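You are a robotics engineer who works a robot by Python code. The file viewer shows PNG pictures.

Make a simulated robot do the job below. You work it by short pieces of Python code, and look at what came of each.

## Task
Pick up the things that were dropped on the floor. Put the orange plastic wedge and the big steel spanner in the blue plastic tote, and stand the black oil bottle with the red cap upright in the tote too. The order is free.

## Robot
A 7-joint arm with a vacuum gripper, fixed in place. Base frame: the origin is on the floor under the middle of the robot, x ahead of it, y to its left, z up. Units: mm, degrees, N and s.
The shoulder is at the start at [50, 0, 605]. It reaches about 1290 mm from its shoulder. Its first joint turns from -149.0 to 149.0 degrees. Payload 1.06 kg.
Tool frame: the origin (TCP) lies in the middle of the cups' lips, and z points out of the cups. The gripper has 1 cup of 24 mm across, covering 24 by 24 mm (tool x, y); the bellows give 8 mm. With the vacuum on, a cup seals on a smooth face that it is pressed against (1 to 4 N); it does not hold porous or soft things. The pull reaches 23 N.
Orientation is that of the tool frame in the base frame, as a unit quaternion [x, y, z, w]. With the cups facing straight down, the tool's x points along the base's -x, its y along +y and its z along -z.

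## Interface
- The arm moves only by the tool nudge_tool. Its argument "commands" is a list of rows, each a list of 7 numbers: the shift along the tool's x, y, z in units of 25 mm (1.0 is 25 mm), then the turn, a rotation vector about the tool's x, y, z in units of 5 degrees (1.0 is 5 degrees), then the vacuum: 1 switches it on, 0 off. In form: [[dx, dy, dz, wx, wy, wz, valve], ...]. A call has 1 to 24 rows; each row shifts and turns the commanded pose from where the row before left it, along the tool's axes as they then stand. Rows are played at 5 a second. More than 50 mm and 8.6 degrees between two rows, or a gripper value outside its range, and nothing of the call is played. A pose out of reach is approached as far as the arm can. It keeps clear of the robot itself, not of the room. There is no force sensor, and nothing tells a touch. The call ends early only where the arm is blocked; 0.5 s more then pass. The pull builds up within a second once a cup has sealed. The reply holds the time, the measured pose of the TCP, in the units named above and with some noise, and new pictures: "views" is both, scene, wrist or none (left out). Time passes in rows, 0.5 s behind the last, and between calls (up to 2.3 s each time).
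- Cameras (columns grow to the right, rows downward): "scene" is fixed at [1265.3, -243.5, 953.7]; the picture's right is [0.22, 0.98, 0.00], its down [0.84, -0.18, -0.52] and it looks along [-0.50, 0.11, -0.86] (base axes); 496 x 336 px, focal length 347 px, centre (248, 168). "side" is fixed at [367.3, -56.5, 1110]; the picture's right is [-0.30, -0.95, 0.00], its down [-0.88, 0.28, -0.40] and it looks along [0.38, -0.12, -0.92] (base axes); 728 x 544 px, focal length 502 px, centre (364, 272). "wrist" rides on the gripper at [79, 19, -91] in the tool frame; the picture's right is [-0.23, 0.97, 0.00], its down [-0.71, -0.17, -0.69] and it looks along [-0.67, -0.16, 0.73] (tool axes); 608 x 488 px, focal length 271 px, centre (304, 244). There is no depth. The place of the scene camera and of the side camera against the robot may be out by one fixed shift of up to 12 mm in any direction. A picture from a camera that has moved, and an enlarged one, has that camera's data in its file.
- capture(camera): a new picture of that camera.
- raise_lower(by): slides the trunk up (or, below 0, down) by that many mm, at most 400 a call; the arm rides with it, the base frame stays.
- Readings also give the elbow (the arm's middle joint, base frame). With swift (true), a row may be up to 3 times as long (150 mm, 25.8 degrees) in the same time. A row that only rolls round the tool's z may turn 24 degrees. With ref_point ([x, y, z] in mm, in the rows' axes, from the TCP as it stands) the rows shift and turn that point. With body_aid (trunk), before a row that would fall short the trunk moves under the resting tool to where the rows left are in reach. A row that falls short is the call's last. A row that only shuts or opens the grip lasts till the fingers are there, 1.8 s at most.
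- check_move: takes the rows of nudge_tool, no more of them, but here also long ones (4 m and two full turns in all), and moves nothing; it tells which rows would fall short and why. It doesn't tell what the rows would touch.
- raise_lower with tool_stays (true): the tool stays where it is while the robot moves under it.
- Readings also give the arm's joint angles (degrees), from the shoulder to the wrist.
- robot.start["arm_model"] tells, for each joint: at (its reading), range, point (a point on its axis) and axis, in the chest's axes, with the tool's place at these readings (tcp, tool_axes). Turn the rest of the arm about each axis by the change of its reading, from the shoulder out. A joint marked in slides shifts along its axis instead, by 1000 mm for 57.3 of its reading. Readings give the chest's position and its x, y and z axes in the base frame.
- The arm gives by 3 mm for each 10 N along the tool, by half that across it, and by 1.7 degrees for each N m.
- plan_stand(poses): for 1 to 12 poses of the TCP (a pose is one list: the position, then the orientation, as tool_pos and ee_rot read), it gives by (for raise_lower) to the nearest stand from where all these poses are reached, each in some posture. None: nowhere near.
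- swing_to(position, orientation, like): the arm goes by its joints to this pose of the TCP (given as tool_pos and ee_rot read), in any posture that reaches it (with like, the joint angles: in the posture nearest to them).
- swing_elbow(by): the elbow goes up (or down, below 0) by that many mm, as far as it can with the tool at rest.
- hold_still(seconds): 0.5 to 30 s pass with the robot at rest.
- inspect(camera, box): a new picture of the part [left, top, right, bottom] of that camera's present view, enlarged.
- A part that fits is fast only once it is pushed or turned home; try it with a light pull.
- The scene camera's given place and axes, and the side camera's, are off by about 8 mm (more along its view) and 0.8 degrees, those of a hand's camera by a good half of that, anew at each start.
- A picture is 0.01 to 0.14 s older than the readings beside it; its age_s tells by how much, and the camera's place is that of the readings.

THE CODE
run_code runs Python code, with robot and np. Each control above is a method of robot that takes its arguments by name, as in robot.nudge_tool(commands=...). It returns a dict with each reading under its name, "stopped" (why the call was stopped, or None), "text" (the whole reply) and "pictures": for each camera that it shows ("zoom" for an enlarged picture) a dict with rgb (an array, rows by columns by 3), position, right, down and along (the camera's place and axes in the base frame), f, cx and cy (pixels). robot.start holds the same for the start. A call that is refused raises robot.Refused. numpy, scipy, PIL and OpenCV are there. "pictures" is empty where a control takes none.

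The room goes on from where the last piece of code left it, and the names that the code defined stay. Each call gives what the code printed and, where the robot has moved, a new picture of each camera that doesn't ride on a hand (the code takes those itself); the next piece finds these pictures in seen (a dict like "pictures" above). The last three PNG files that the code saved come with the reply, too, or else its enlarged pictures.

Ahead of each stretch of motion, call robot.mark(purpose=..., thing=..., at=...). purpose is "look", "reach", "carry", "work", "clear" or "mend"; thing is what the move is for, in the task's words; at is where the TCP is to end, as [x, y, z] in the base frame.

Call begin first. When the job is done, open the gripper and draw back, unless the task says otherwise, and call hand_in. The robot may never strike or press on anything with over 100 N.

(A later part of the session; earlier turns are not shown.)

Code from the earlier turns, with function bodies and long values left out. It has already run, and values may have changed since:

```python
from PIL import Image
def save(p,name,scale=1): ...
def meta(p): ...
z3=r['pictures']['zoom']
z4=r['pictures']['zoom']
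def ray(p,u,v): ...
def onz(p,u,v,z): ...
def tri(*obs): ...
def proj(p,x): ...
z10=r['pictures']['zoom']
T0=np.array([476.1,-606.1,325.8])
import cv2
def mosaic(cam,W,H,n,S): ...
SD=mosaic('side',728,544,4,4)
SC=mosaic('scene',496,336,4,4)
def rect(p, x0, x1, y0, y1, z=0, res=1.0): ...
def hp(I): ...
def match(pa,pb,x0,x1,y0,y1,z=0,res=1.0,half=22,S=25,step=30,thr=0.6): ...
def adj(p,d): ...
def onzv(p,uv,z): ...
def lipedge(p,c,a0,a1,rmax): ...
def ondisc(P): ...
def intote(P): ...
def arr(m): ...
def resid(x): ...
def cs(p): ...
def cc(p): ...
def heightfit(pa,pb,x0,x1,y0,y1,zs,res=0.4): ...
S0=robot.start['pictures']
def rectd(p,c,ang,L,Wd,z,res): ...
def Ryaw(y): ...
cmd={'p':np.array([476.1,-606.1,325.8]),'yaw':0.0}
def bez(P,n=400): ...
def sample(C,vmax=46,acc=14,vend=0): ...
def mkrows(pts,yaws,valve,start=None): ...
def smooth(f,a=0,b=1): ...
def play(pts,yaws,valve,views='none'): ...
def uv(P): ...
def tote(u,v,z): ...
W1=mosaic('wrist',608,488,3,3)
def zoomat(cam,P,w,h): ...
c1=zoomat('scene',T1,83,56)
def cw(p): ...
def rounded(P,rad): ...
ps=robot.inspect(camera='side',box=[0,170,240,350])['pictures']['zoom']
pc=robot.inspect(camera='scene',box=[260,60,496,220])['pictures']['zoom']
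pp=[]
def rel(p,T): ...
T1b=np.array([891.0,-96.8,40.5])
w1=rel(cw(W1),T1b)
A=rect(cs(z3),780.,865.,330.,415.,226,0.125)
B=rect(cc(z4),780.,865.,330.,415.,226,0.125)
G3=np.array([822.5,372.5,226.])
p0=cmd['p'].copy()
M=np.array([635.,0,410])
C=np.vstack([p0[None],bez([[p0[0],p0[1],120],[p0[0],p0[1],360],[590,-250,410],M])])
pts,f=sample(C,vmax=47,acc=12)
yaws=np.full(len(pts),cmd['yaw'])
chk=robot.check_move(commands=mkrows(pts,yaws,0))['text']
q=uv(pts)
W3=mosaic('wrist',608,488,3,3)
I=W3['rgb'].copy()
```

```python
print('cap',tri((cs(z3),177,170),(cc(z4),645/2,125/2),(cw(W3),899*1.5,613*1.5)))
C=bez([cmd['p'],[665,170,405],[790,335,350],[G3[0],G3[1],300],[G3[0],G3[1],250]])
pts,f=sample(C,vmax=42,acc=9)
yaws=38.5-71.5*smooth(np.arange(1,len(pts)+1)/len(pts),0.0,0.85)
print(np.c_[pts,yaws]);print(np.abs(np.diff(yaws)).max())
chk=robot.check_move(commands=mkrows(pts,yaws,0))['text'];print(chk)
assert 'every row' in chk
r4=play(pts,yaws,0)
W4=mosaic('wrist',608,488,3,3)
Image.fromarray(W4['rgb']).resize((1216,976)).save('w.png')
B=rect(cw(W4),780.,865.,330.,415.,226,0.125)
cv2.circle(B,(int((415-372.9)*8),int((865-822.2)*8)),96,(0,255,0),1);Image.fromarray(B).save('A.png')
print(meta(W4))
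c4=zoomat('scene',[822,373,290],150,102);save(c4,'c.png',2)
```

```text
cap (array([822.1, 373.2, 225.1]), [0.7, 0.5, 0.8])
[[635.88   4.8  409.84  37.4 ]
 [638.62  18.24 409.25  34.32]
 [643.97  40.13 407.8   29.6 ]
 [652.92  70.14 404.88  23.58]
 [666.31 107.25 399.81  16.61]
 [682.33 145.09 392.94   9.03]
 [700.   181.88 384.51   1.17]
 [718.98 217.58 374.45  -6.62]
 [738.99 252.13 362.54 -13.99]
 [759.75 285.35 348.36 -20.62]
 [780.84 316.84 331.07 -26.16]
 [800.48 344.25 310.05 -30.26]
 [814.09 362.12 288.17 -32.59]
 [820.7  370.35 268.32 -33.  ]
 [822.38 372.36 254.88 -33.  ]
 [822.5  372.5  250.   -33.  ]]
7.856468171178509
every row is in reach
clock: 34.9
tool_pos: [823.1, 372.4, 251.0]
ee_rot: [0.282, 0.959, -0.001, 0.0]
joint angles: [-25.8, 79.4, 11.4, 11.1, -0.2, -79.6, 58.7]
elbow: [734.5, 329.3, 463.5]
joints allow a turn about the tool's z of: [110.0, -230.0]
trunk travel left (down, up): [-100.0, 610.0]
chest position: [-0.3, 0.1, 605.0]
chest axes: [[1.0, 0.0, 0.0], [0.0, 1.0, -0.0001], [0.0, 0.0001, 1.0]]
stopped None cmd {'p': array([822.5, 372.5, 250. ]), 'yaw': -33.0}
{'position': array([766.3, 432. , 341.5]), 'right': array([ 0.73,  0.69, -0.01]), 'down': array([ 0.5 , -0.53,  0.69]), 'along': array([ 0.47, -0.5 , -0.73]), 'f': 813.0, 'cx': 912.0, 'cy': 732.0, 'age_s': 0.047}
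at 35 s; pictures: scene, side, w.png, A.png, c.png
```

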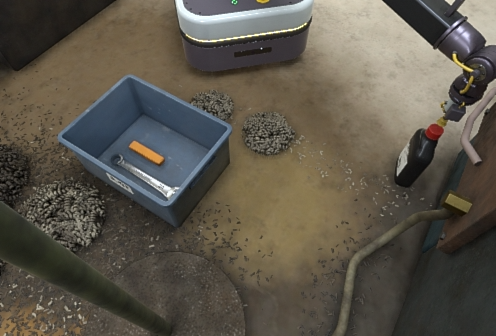

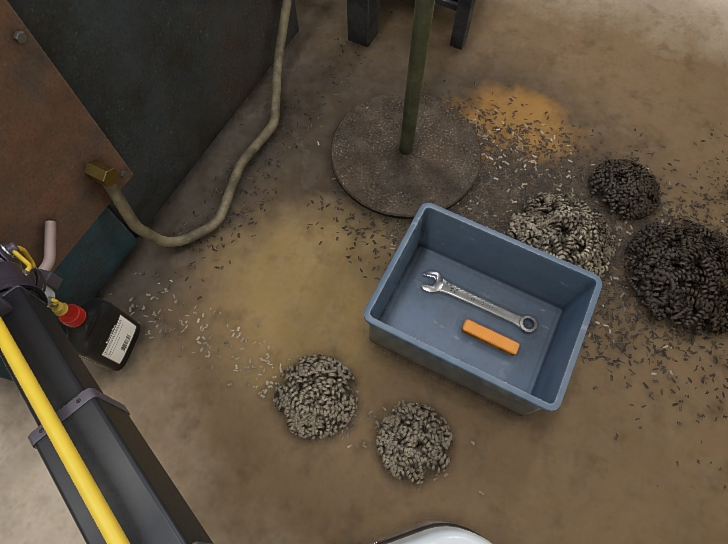

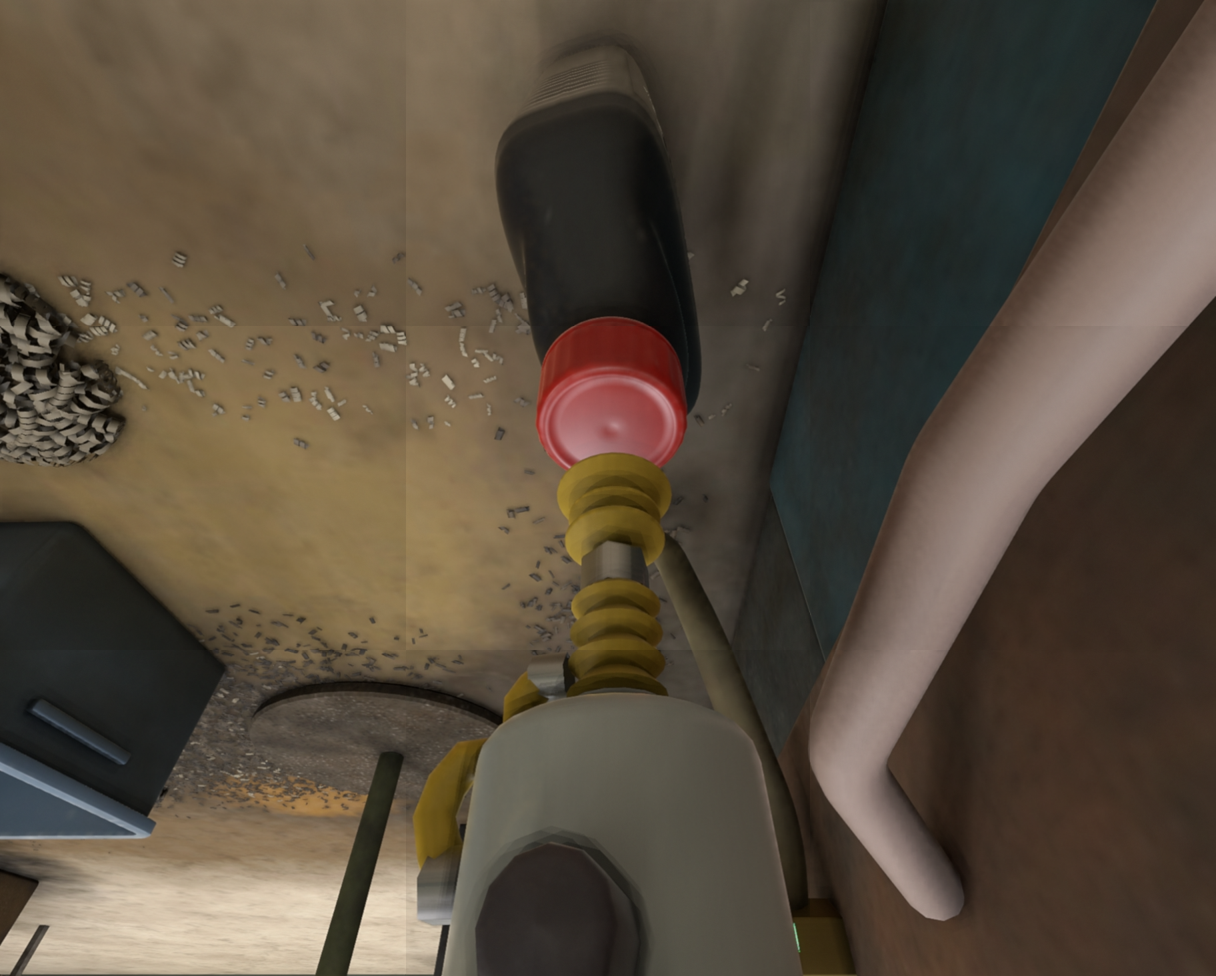

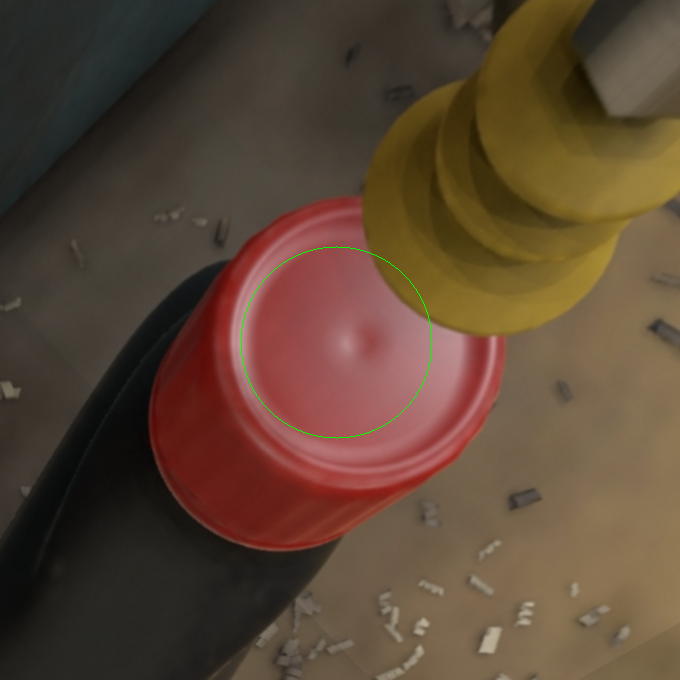

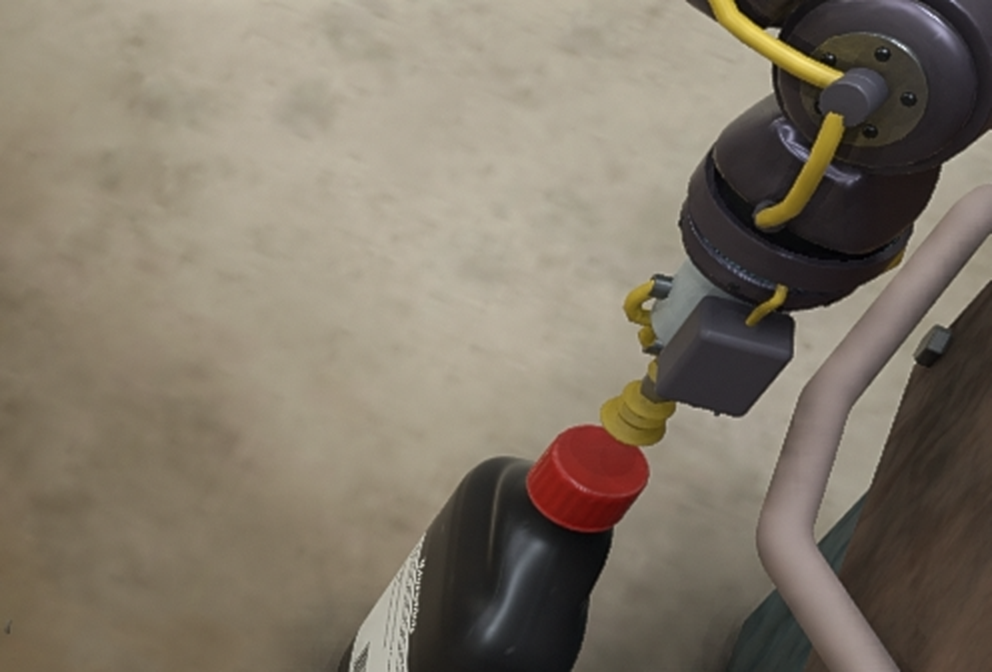

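```python
s4=zoomat('side',[822,373,240],122,91);c4b=zoomat('scene',[822,373,240],83,56)
Tm=np.array([822.5,372.6,250.6])
A=rect(cs(s4),780.,865.,330.,415.,251,0.125);B=rect(cc(c4b),780.,865.,330.,415.,251,0.125)
for I in (A,B): cv2.circle(I,(int((415-Tm[1])*8),int((865-Tm[0])*8)),101,(0,255,0),1)
Image.fromarray(np.hstack([A,B])).save('A.png')
print(tri((cs(z3),177,170),(cc(z4),645/2,125/2),(cw(W4),612*1.5,428*1.5)))
```

```text
(array([821.9, 372. , 227.1]), [0.6, 0.8, 0.9])
at 35 s; pictures: A.png
```

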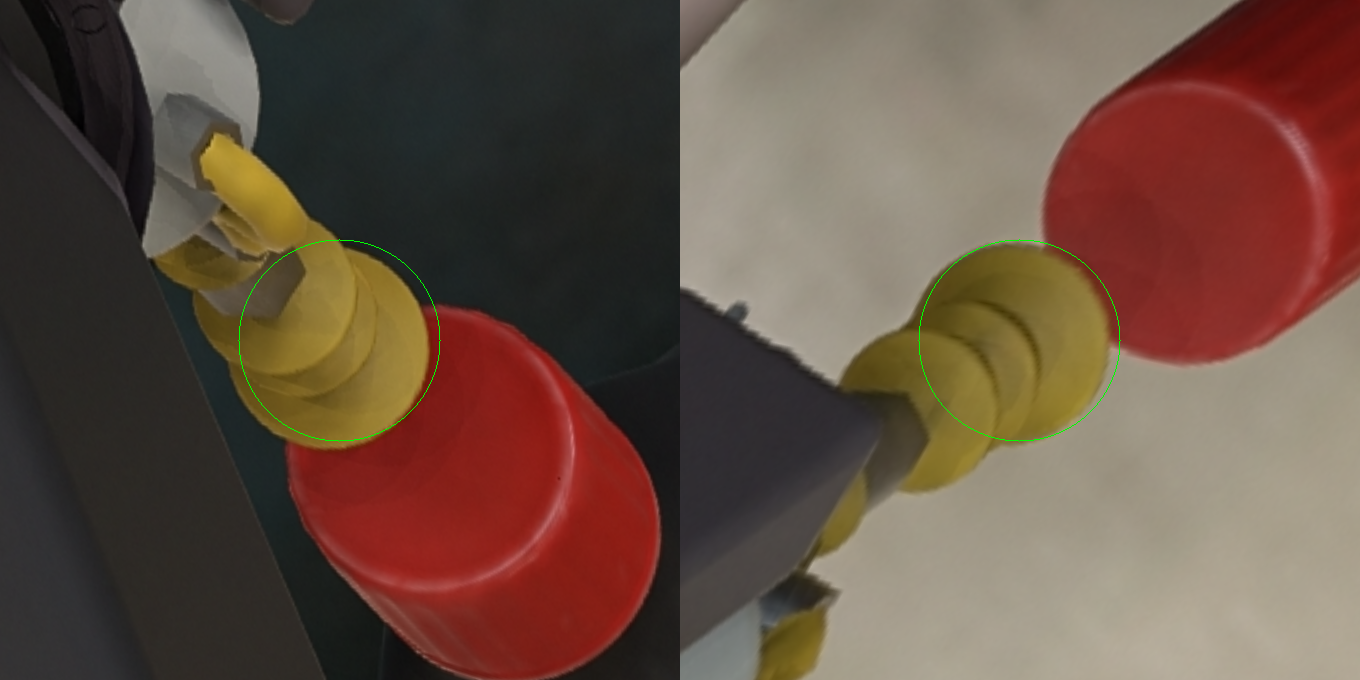

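```python
pts,f=sample(bez([cmd['p'],[822.6,371.1,238],[822.6,371.1,222.5]]),vmax=10,acc=5)
pts=np.vstack([pts,pts[-1],pts[-1],pts[-1]])
val=[0]*(len(pts)-5)+[1]*5
r=play(pts,np.full(len(pts),cmd['yaw']),val)
w=robot.inspect(camera='wrist',box=[204,170,404,330])['pictures']['zoom'];save(w,'w1.png')
```

```text
clock: 36.6
tool_pos: [822.4, 370.7, 226.7]
ee_rot: [0.282, 0.959, -0.001, 0.0]
joint angles: [-25.7, 77.8, 11.6, 11.2, -0.2, -77.9, 58.6]
elbow: [733.1, 331.7, 439.8]
joints allow a turn about the tool's z of: [110.0, -230.0]
trunk travel left (down, up): [-100.0, 610.0]
chest position: [-0.5, 0.0, 605.0]
chest axes: [[1.0, 0.0, 0.0004], [0.0, 1.0, 0.0001], [-0.0004, -0.0001, 1.0]]
stopped None cmd {'p': array([822.6, 371.1, 222.5]), 'yaw': -33.0}
at 37 s; pictures: scene, side, w1.png
```

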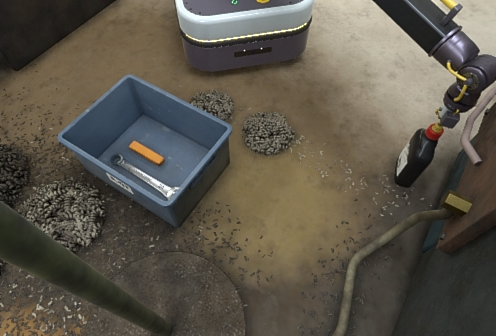

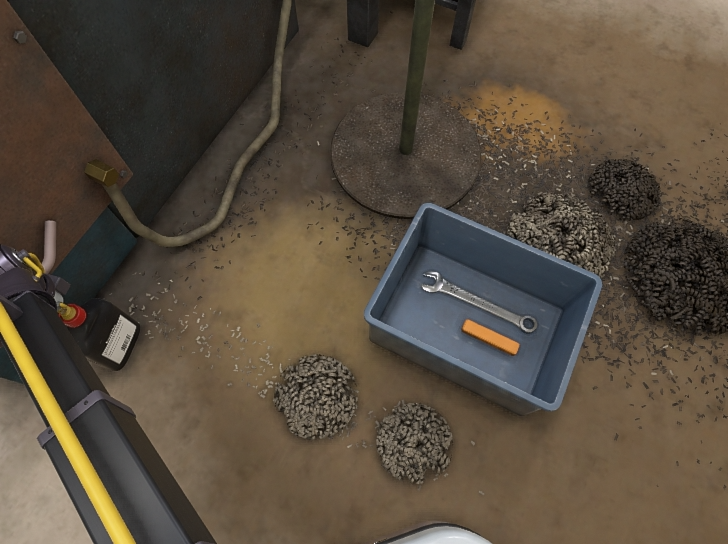

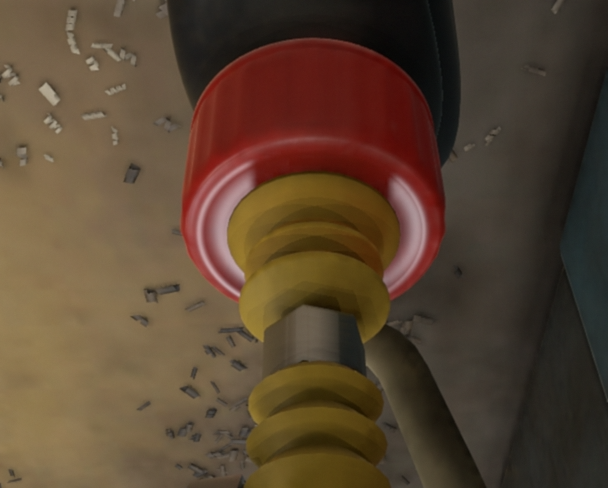

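```python
D3=tote(90,-50,229)
robot.mark(purpose='carry',thing='black oil bottle with the red cap',at=[float(a) for a in D3])
pts,f=sample(bez([cmd['p'],[822.6,371.1,245],[817,363,256]]),vmax=9,acc=3)
r=play(pts,np.full(len(pts),cmd['yaw']),1,views='wrist')
save(r['pictures']['wrist'],'w.png',2)
c5=zoomat('scene',[822,373,150],150,102);save(c5,'c.png',2)
```

```text
clock: 38.4
tool_pos: [817.8, 364.6, 255.6]
ee_rot: [0.282, 0.959, -0.002, -0.001]
joint angles: [-25.4, 79.7, 11.2, 10.8, -0.2, -79.9, 58.3]
elbow: [726.4, 321.4, 468.0]
joints allow a turn about the tool's z of: [110.0, -230.0]
trunk travel left (down, up): [-100.0, 610.0]
chest position: [-0.1, 0.1, 605.0]
chest axes: [[1.0, 0.0, -0.0004], [0.0, 1.0, -0.0002], [0.0004, 0.0002, 1.0]]
stopped None cmd {'p': array([817., 363., 256.]), 'yaw': -33.0}
at 38 s; pictures: scene, side, w.png, c.png
```

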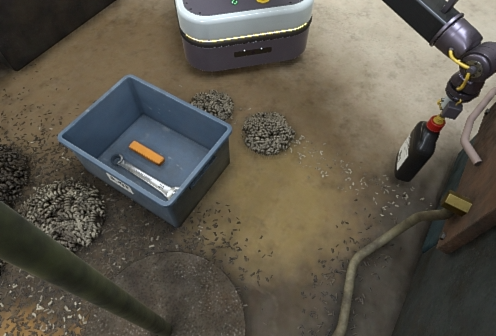

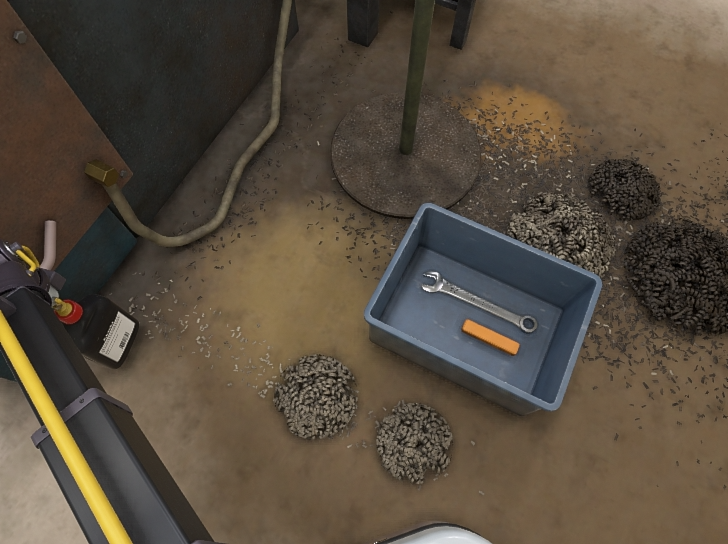

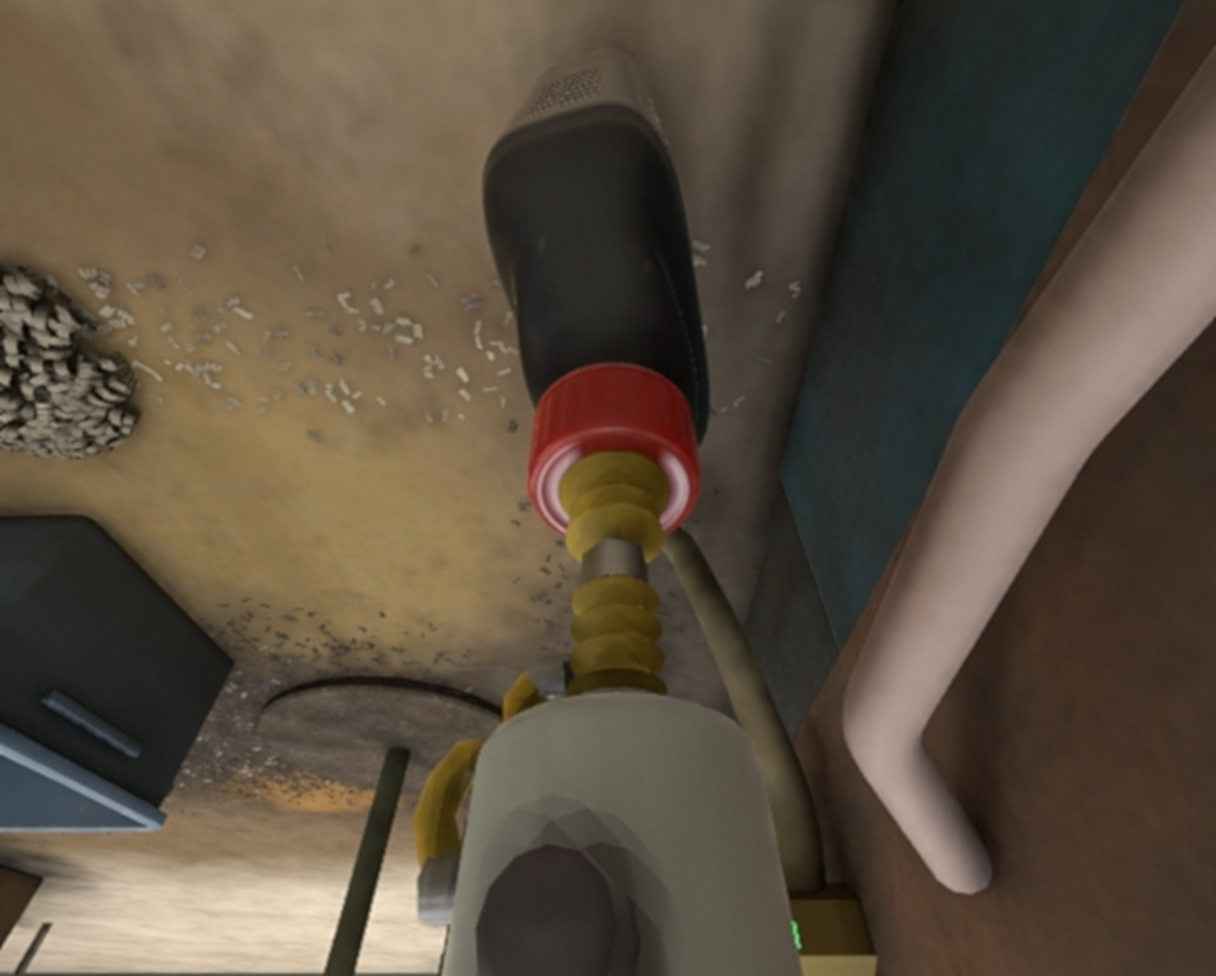

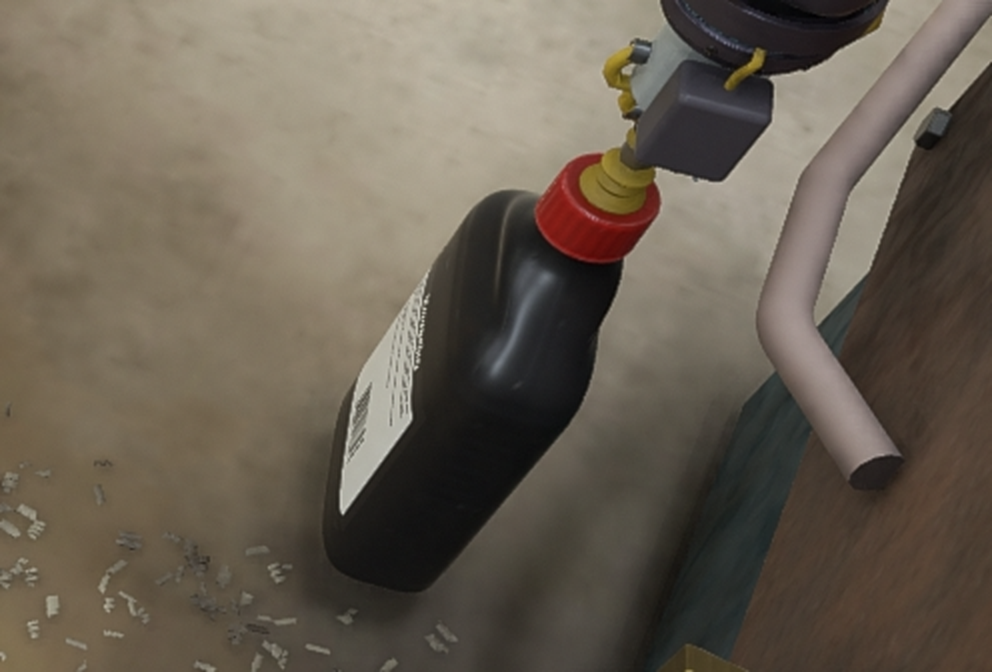

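```python
print('label corners now (z assumed +28):',proj(cc(c5),np.array([844.8,327,32.1])+[-4.6,-7,28])*2,proj(cc(c5),np.array([845,328,109.4])+[-4.6,-7,28])*2)
H=np.array([D3[0],D3[1],452.])
C=bez([cmd['p'],[745,255,345],[690,100,480],[668,-140,465],H])
pts,f=sample(C,vmax=42,acc=6.5)
yaws=-33-12.4*smooth(f,0.15,0.9)
q=uv(pts);print(len(pts));print(np.c_[pts,q[:,:2]])
chk=robot.check_move(commands=mkrows(pts,yaws,1))['text'];print(chk)
assert 'every row' in chk and q[q[:,0]<280,2].min()>440
r=play(pts,yaws,1,views='wrist')
save(r['pictures']['wrist'],'w.png',2)
```

```text
label corners now (z assumed +28): [344.76 517.66] [414.47 425.  ]
24
[[ 815.35  360.51  258.05  661.4  -397.15]
 [ 810.92  353.68  263.69  653.44 -395.46]
 [ 803.91  342.41  272.97  640.51 -392.45]
 [ 794.62  326.52  285.9   622.71 -387.78]
 [ 783.41  305.71  302.32  600.06 -380.99]
 [ 770.66  279.52  321.89  572.53 -371.49]
 [ 757.06  248.04  343.55  540.65 -358.84]
 [ 744.33  214.57  364.2   507.99 -344.18]
 [ 732.66  179.73  383.12  475.1  -327.79]
 [ 722.    143.59  400.1   442.01 -309.78]
 [ 712.29  106.28  414.97  408.75 -290.26]
 [ 703.47   67.94  427.63  375.41 -269.38]
 [ 695.52   28.74  438.05  342.07 -247.29]
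 [ 688.37  -11.14  446.23  308.82 -224.15]
 [ 681.98  -51.52  452.25  275.74 -200.11]
 [ 676.29  -92.27  456.21  242.91 -175.32]
 [ 671.24 -133.24  458.23  210.36 -149.92]
 [ 666.85 -173.57  458.51  178.74 -124.51]
 [ 663.46 -208.48  457.54  151.66 -102.22]
 [ 660.92 -237.11  456.01  129.62  -83.77]
 [ 659.08 -259.47  454.44  112.5   -69.26]
 [ 657.81 -275.57  453.15  100.22  -58.78]
 [ 657.06 -285.41  452.31   92.74  -52.35]
 [ 656.78 -289.01  452.     90.    -50.  ]]
every row is in reach
clock: 43.6
tool_pos: [656.3, -288.5, 452.4]
ee_rot: [0.385, 0.923, 0.001, -0.001]
joint angles: [25.5, 93.5, 5.7, 5.4, 0.0, -93.5, 19.9]
elbow: [564.5, -245.3, 640.9]
joints allow a turn about the tool's z of: [150.0, -190.0]
trunk travel left (down, up): [-100.0, 610.0]
chest position: [-0.2, 0.0, 605.0]
chest axes: [[1.0, 0.0, -0.0003], [0.0, 1.0, 0.0001], [0.0003, -0.0001, 1.0]]
stopped None cmd {'p': array([ 656.78, -289.01,  452.  ]), 'yaw': -45.4}
at 44 s; pictures: scene, side, w.png
```

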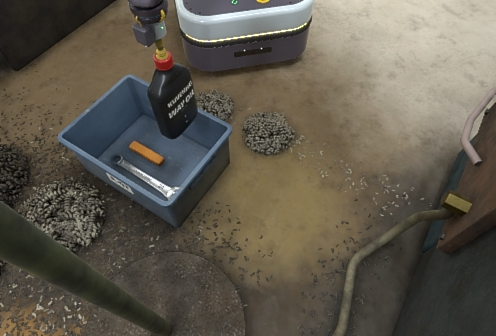

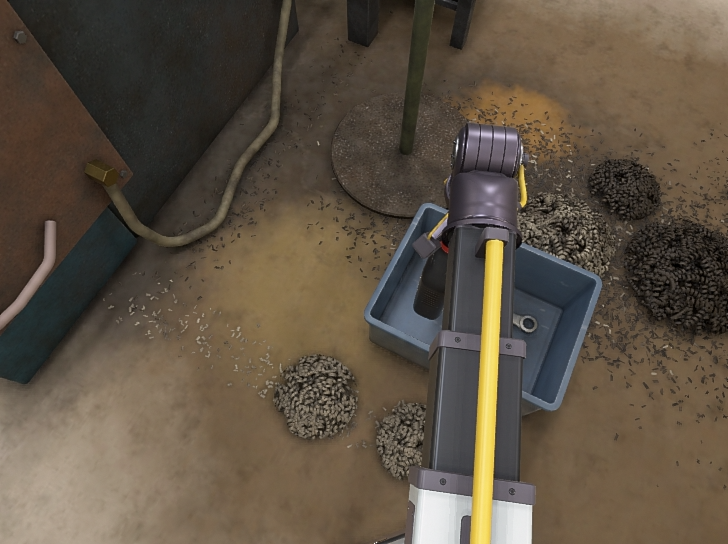

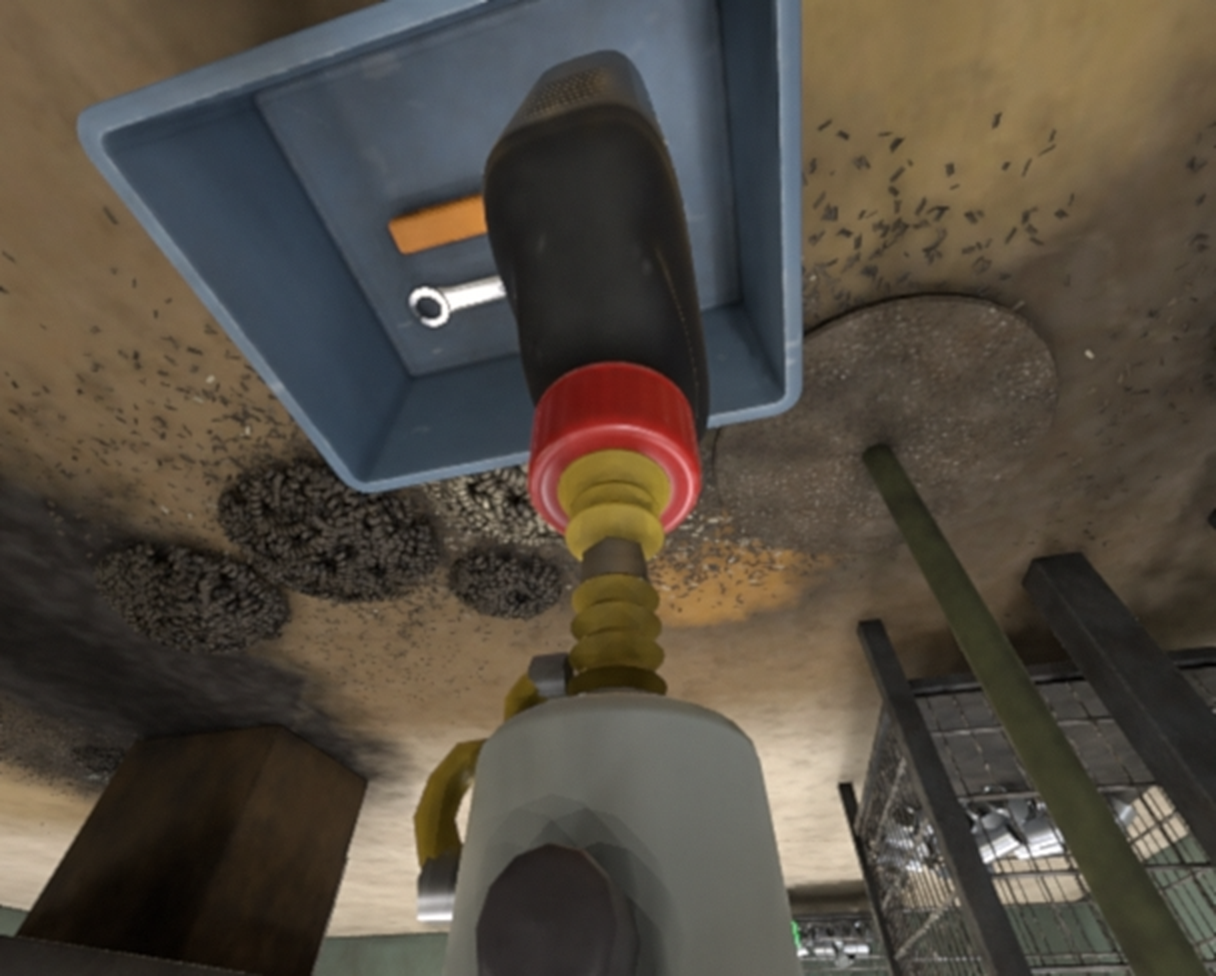

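```python
pts,f=sample(bez([cmd['p'],[D3[0],D3[1],236]]),vmax=34,acc=7,vend=5)
pts=np.vstack([pts,[D3[0],D3[1],231.5],[D3[0],D3[1],228.5]])
r=play(pts,np.full(len(pts),cmd['yaw']),1,views='wrist')
save(r['pictures']['wrist'],'w.png',2)
c6=zoomat('scene',tote(60,-20,120),180,122);save(c6,'c.png',2)
```

```text
clock: 46.4
tool_pos: [657.3, -289.3, 232.7]
ee_rot: [0.385, 0.923, 0.0, 0.0]
joint angles: [25.4, 74.9, 6.3, 6.0, 0.0, -75.0, 19.9]
elbow: [570.9, -246.8, 449.5]
joints allow a turn about the tool's z of: [150.0, -190.0]
trunk travel left (down, up): [-100.0, 610.0]
chest position: [-0.3, 0.0, 605.2]
chest axes: [[1.0, 0.0, 0.0], [0.0, 1.0, -0.0001], [0.0, 0.0001, 1.0]]
stopped None cmd {'p': array([ 656.78, -289.01,  228.5 ]), 'yaw': -45.4}
at 46 s; pictures: scene, side, w.png, c.png
```

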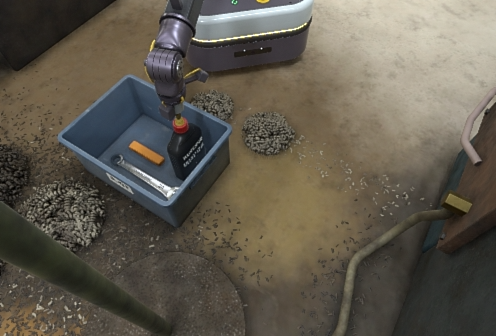

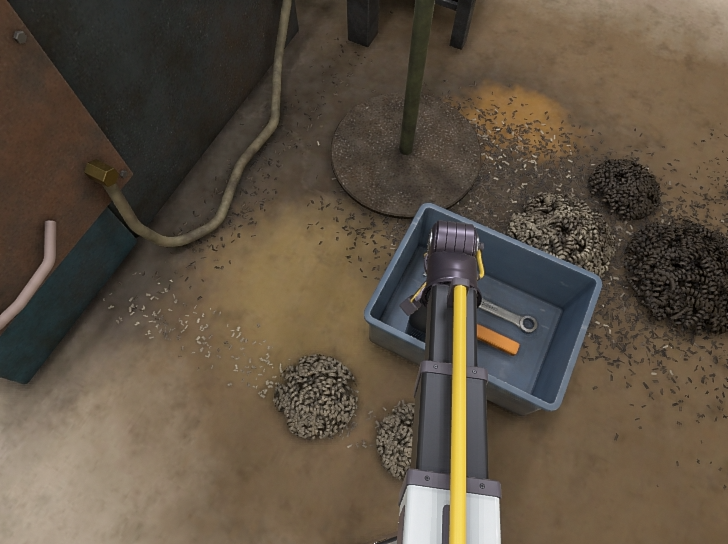

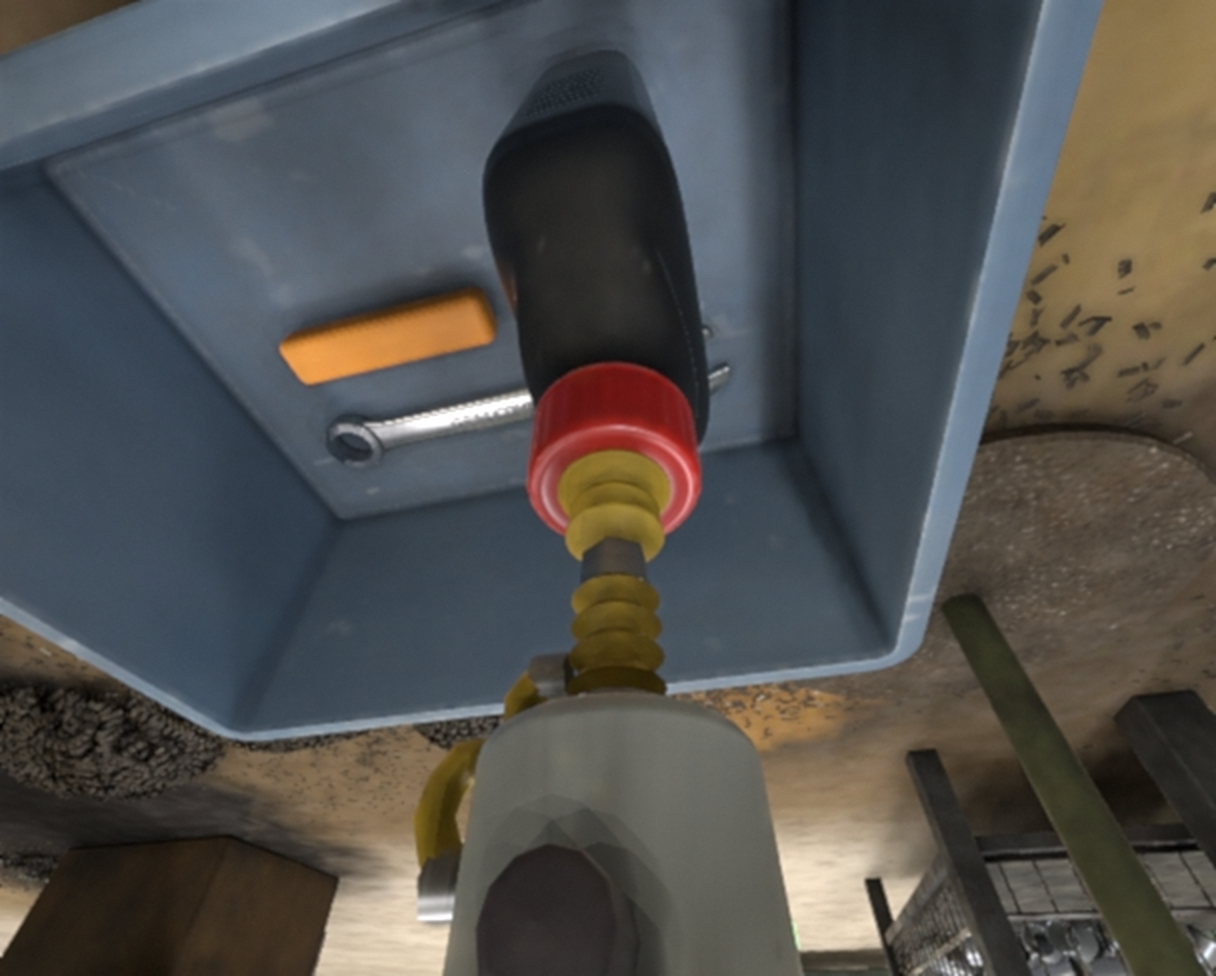

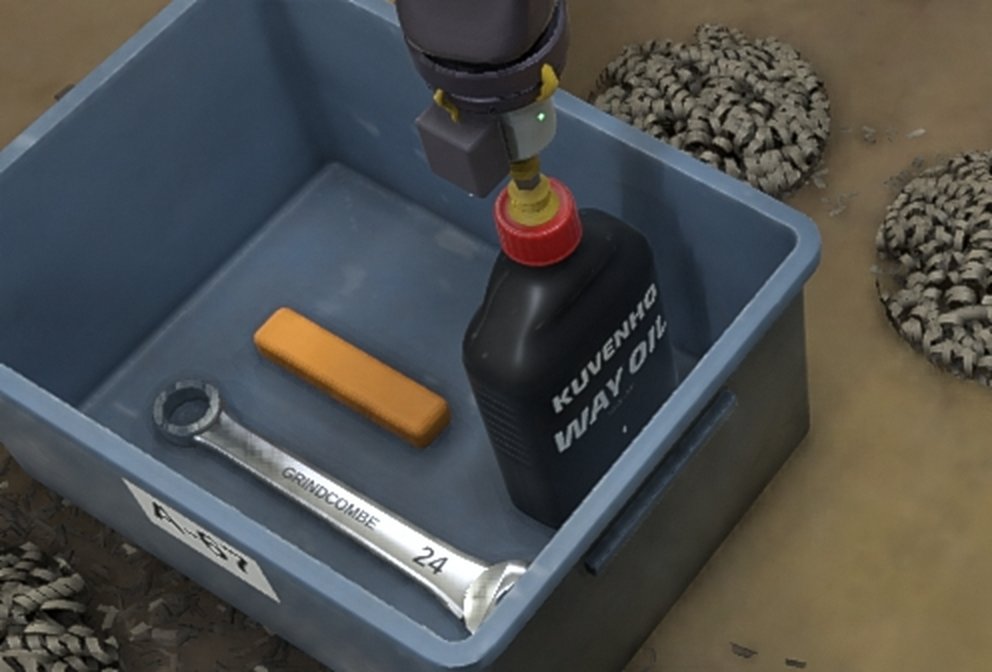

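```python
E=np.array([625.,-265.,390.])
robot.mark(purpose='clear',thing='black oil bottle with the red cap',at=E.tolist())
p0=cmd['p'].copy()
pts,f=sample(bez([p0,[p0[0],p0[1],300],[p0[0],p0[1],340],E]),vmax=34,acc=7)
pts=np.vstack([p0,p0,p0,p0,pts])
r=play(pts,np.full(len(pts),cmd['yaw']),0,views='wrist')
save(r['pictures']['wrist'],'w.png',2)
c7=robot.inspect(camera='scene',box=[50,70,290,230])['pictures']['zoom'];save(c7,'c.png',2)
Wf=r['pictures']['wrist']
```

```text
clock: 49.9
tool_pos: [626.0, -263.5, 390.8]
ee_rot: [0.385, 0.923, 0.0, 0.0]
joint angles: [24.7, 88.1, 4.5, 4.3, 0.0, -88.1, 20.6]
elbow: [531.7, -223.8, 588.0]
joints allow a turn about the tool's z of: [150.0, -190.0]
trunk travel left (down, up): [-100.0, 610.0]
chest position: [-0.3, 0.0, 605.0]
chest axes: [[1.0, 0.0, 0.0], [0.0, 1.0, 0.0], [0.0, 0.0, 1.0]]
stopped None cmd {'p': array([ 625., -265.,  390.]), 'yaw': -45.4}
at 50 s; pictures: scene, side, w.png, c.png
```

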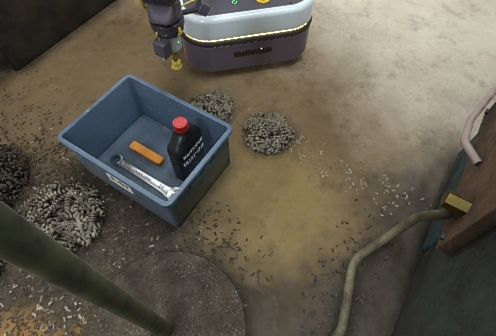

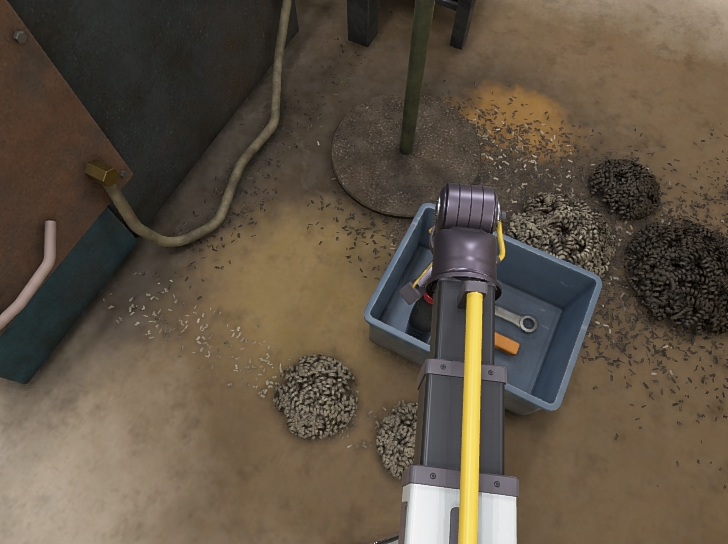

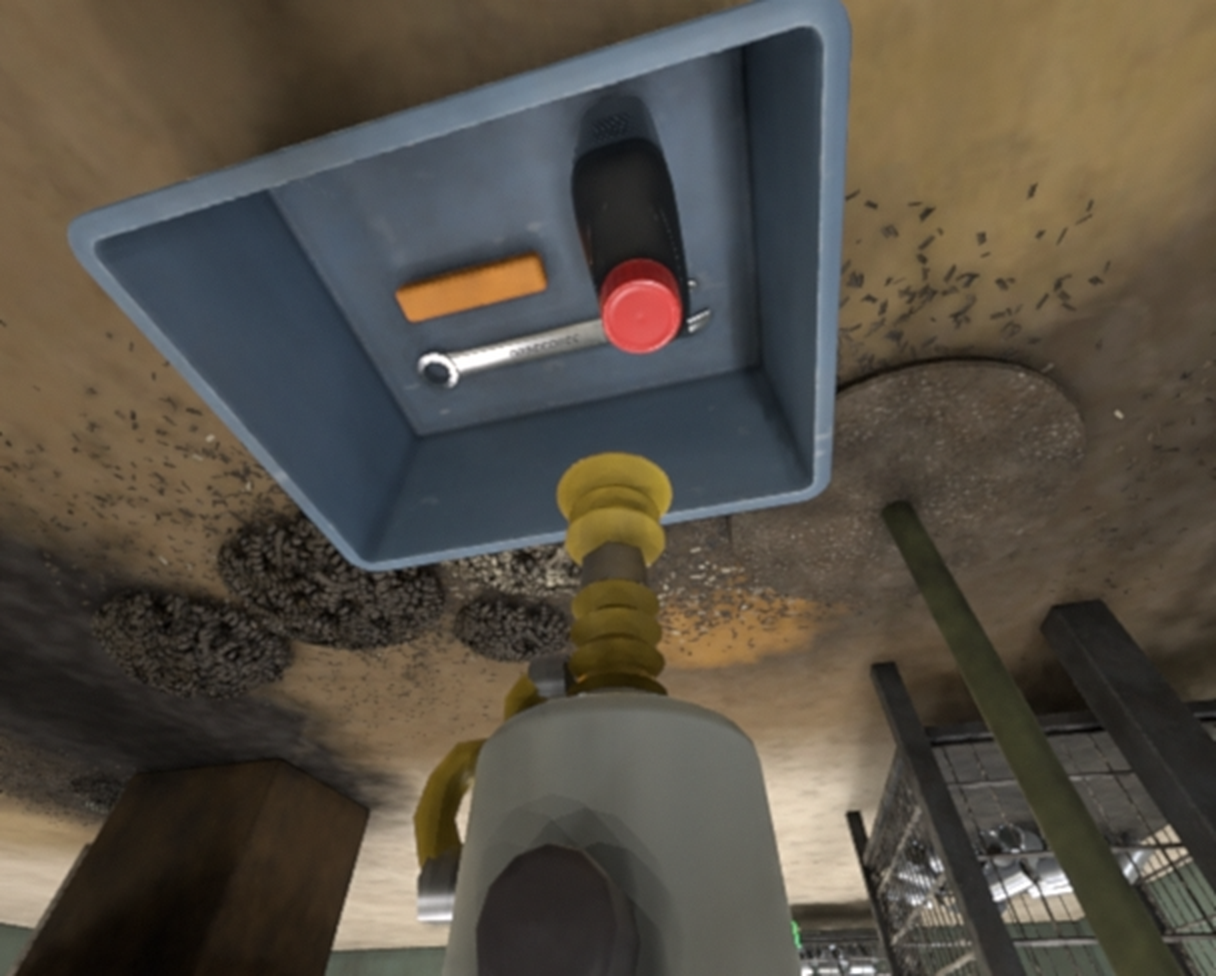

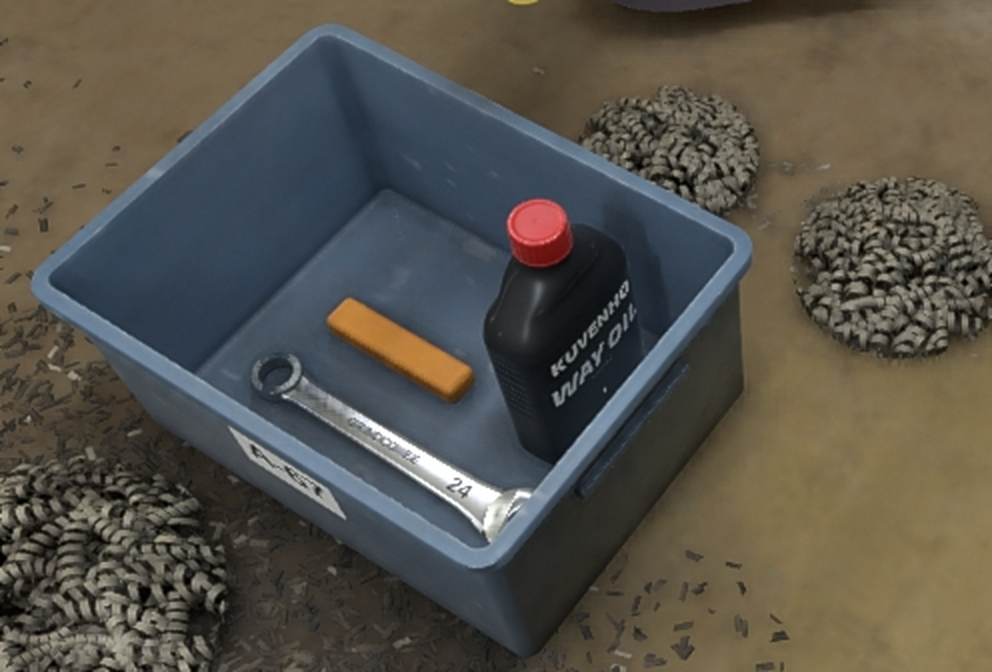

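Request:
hand_in()

```text
Handed in.
```

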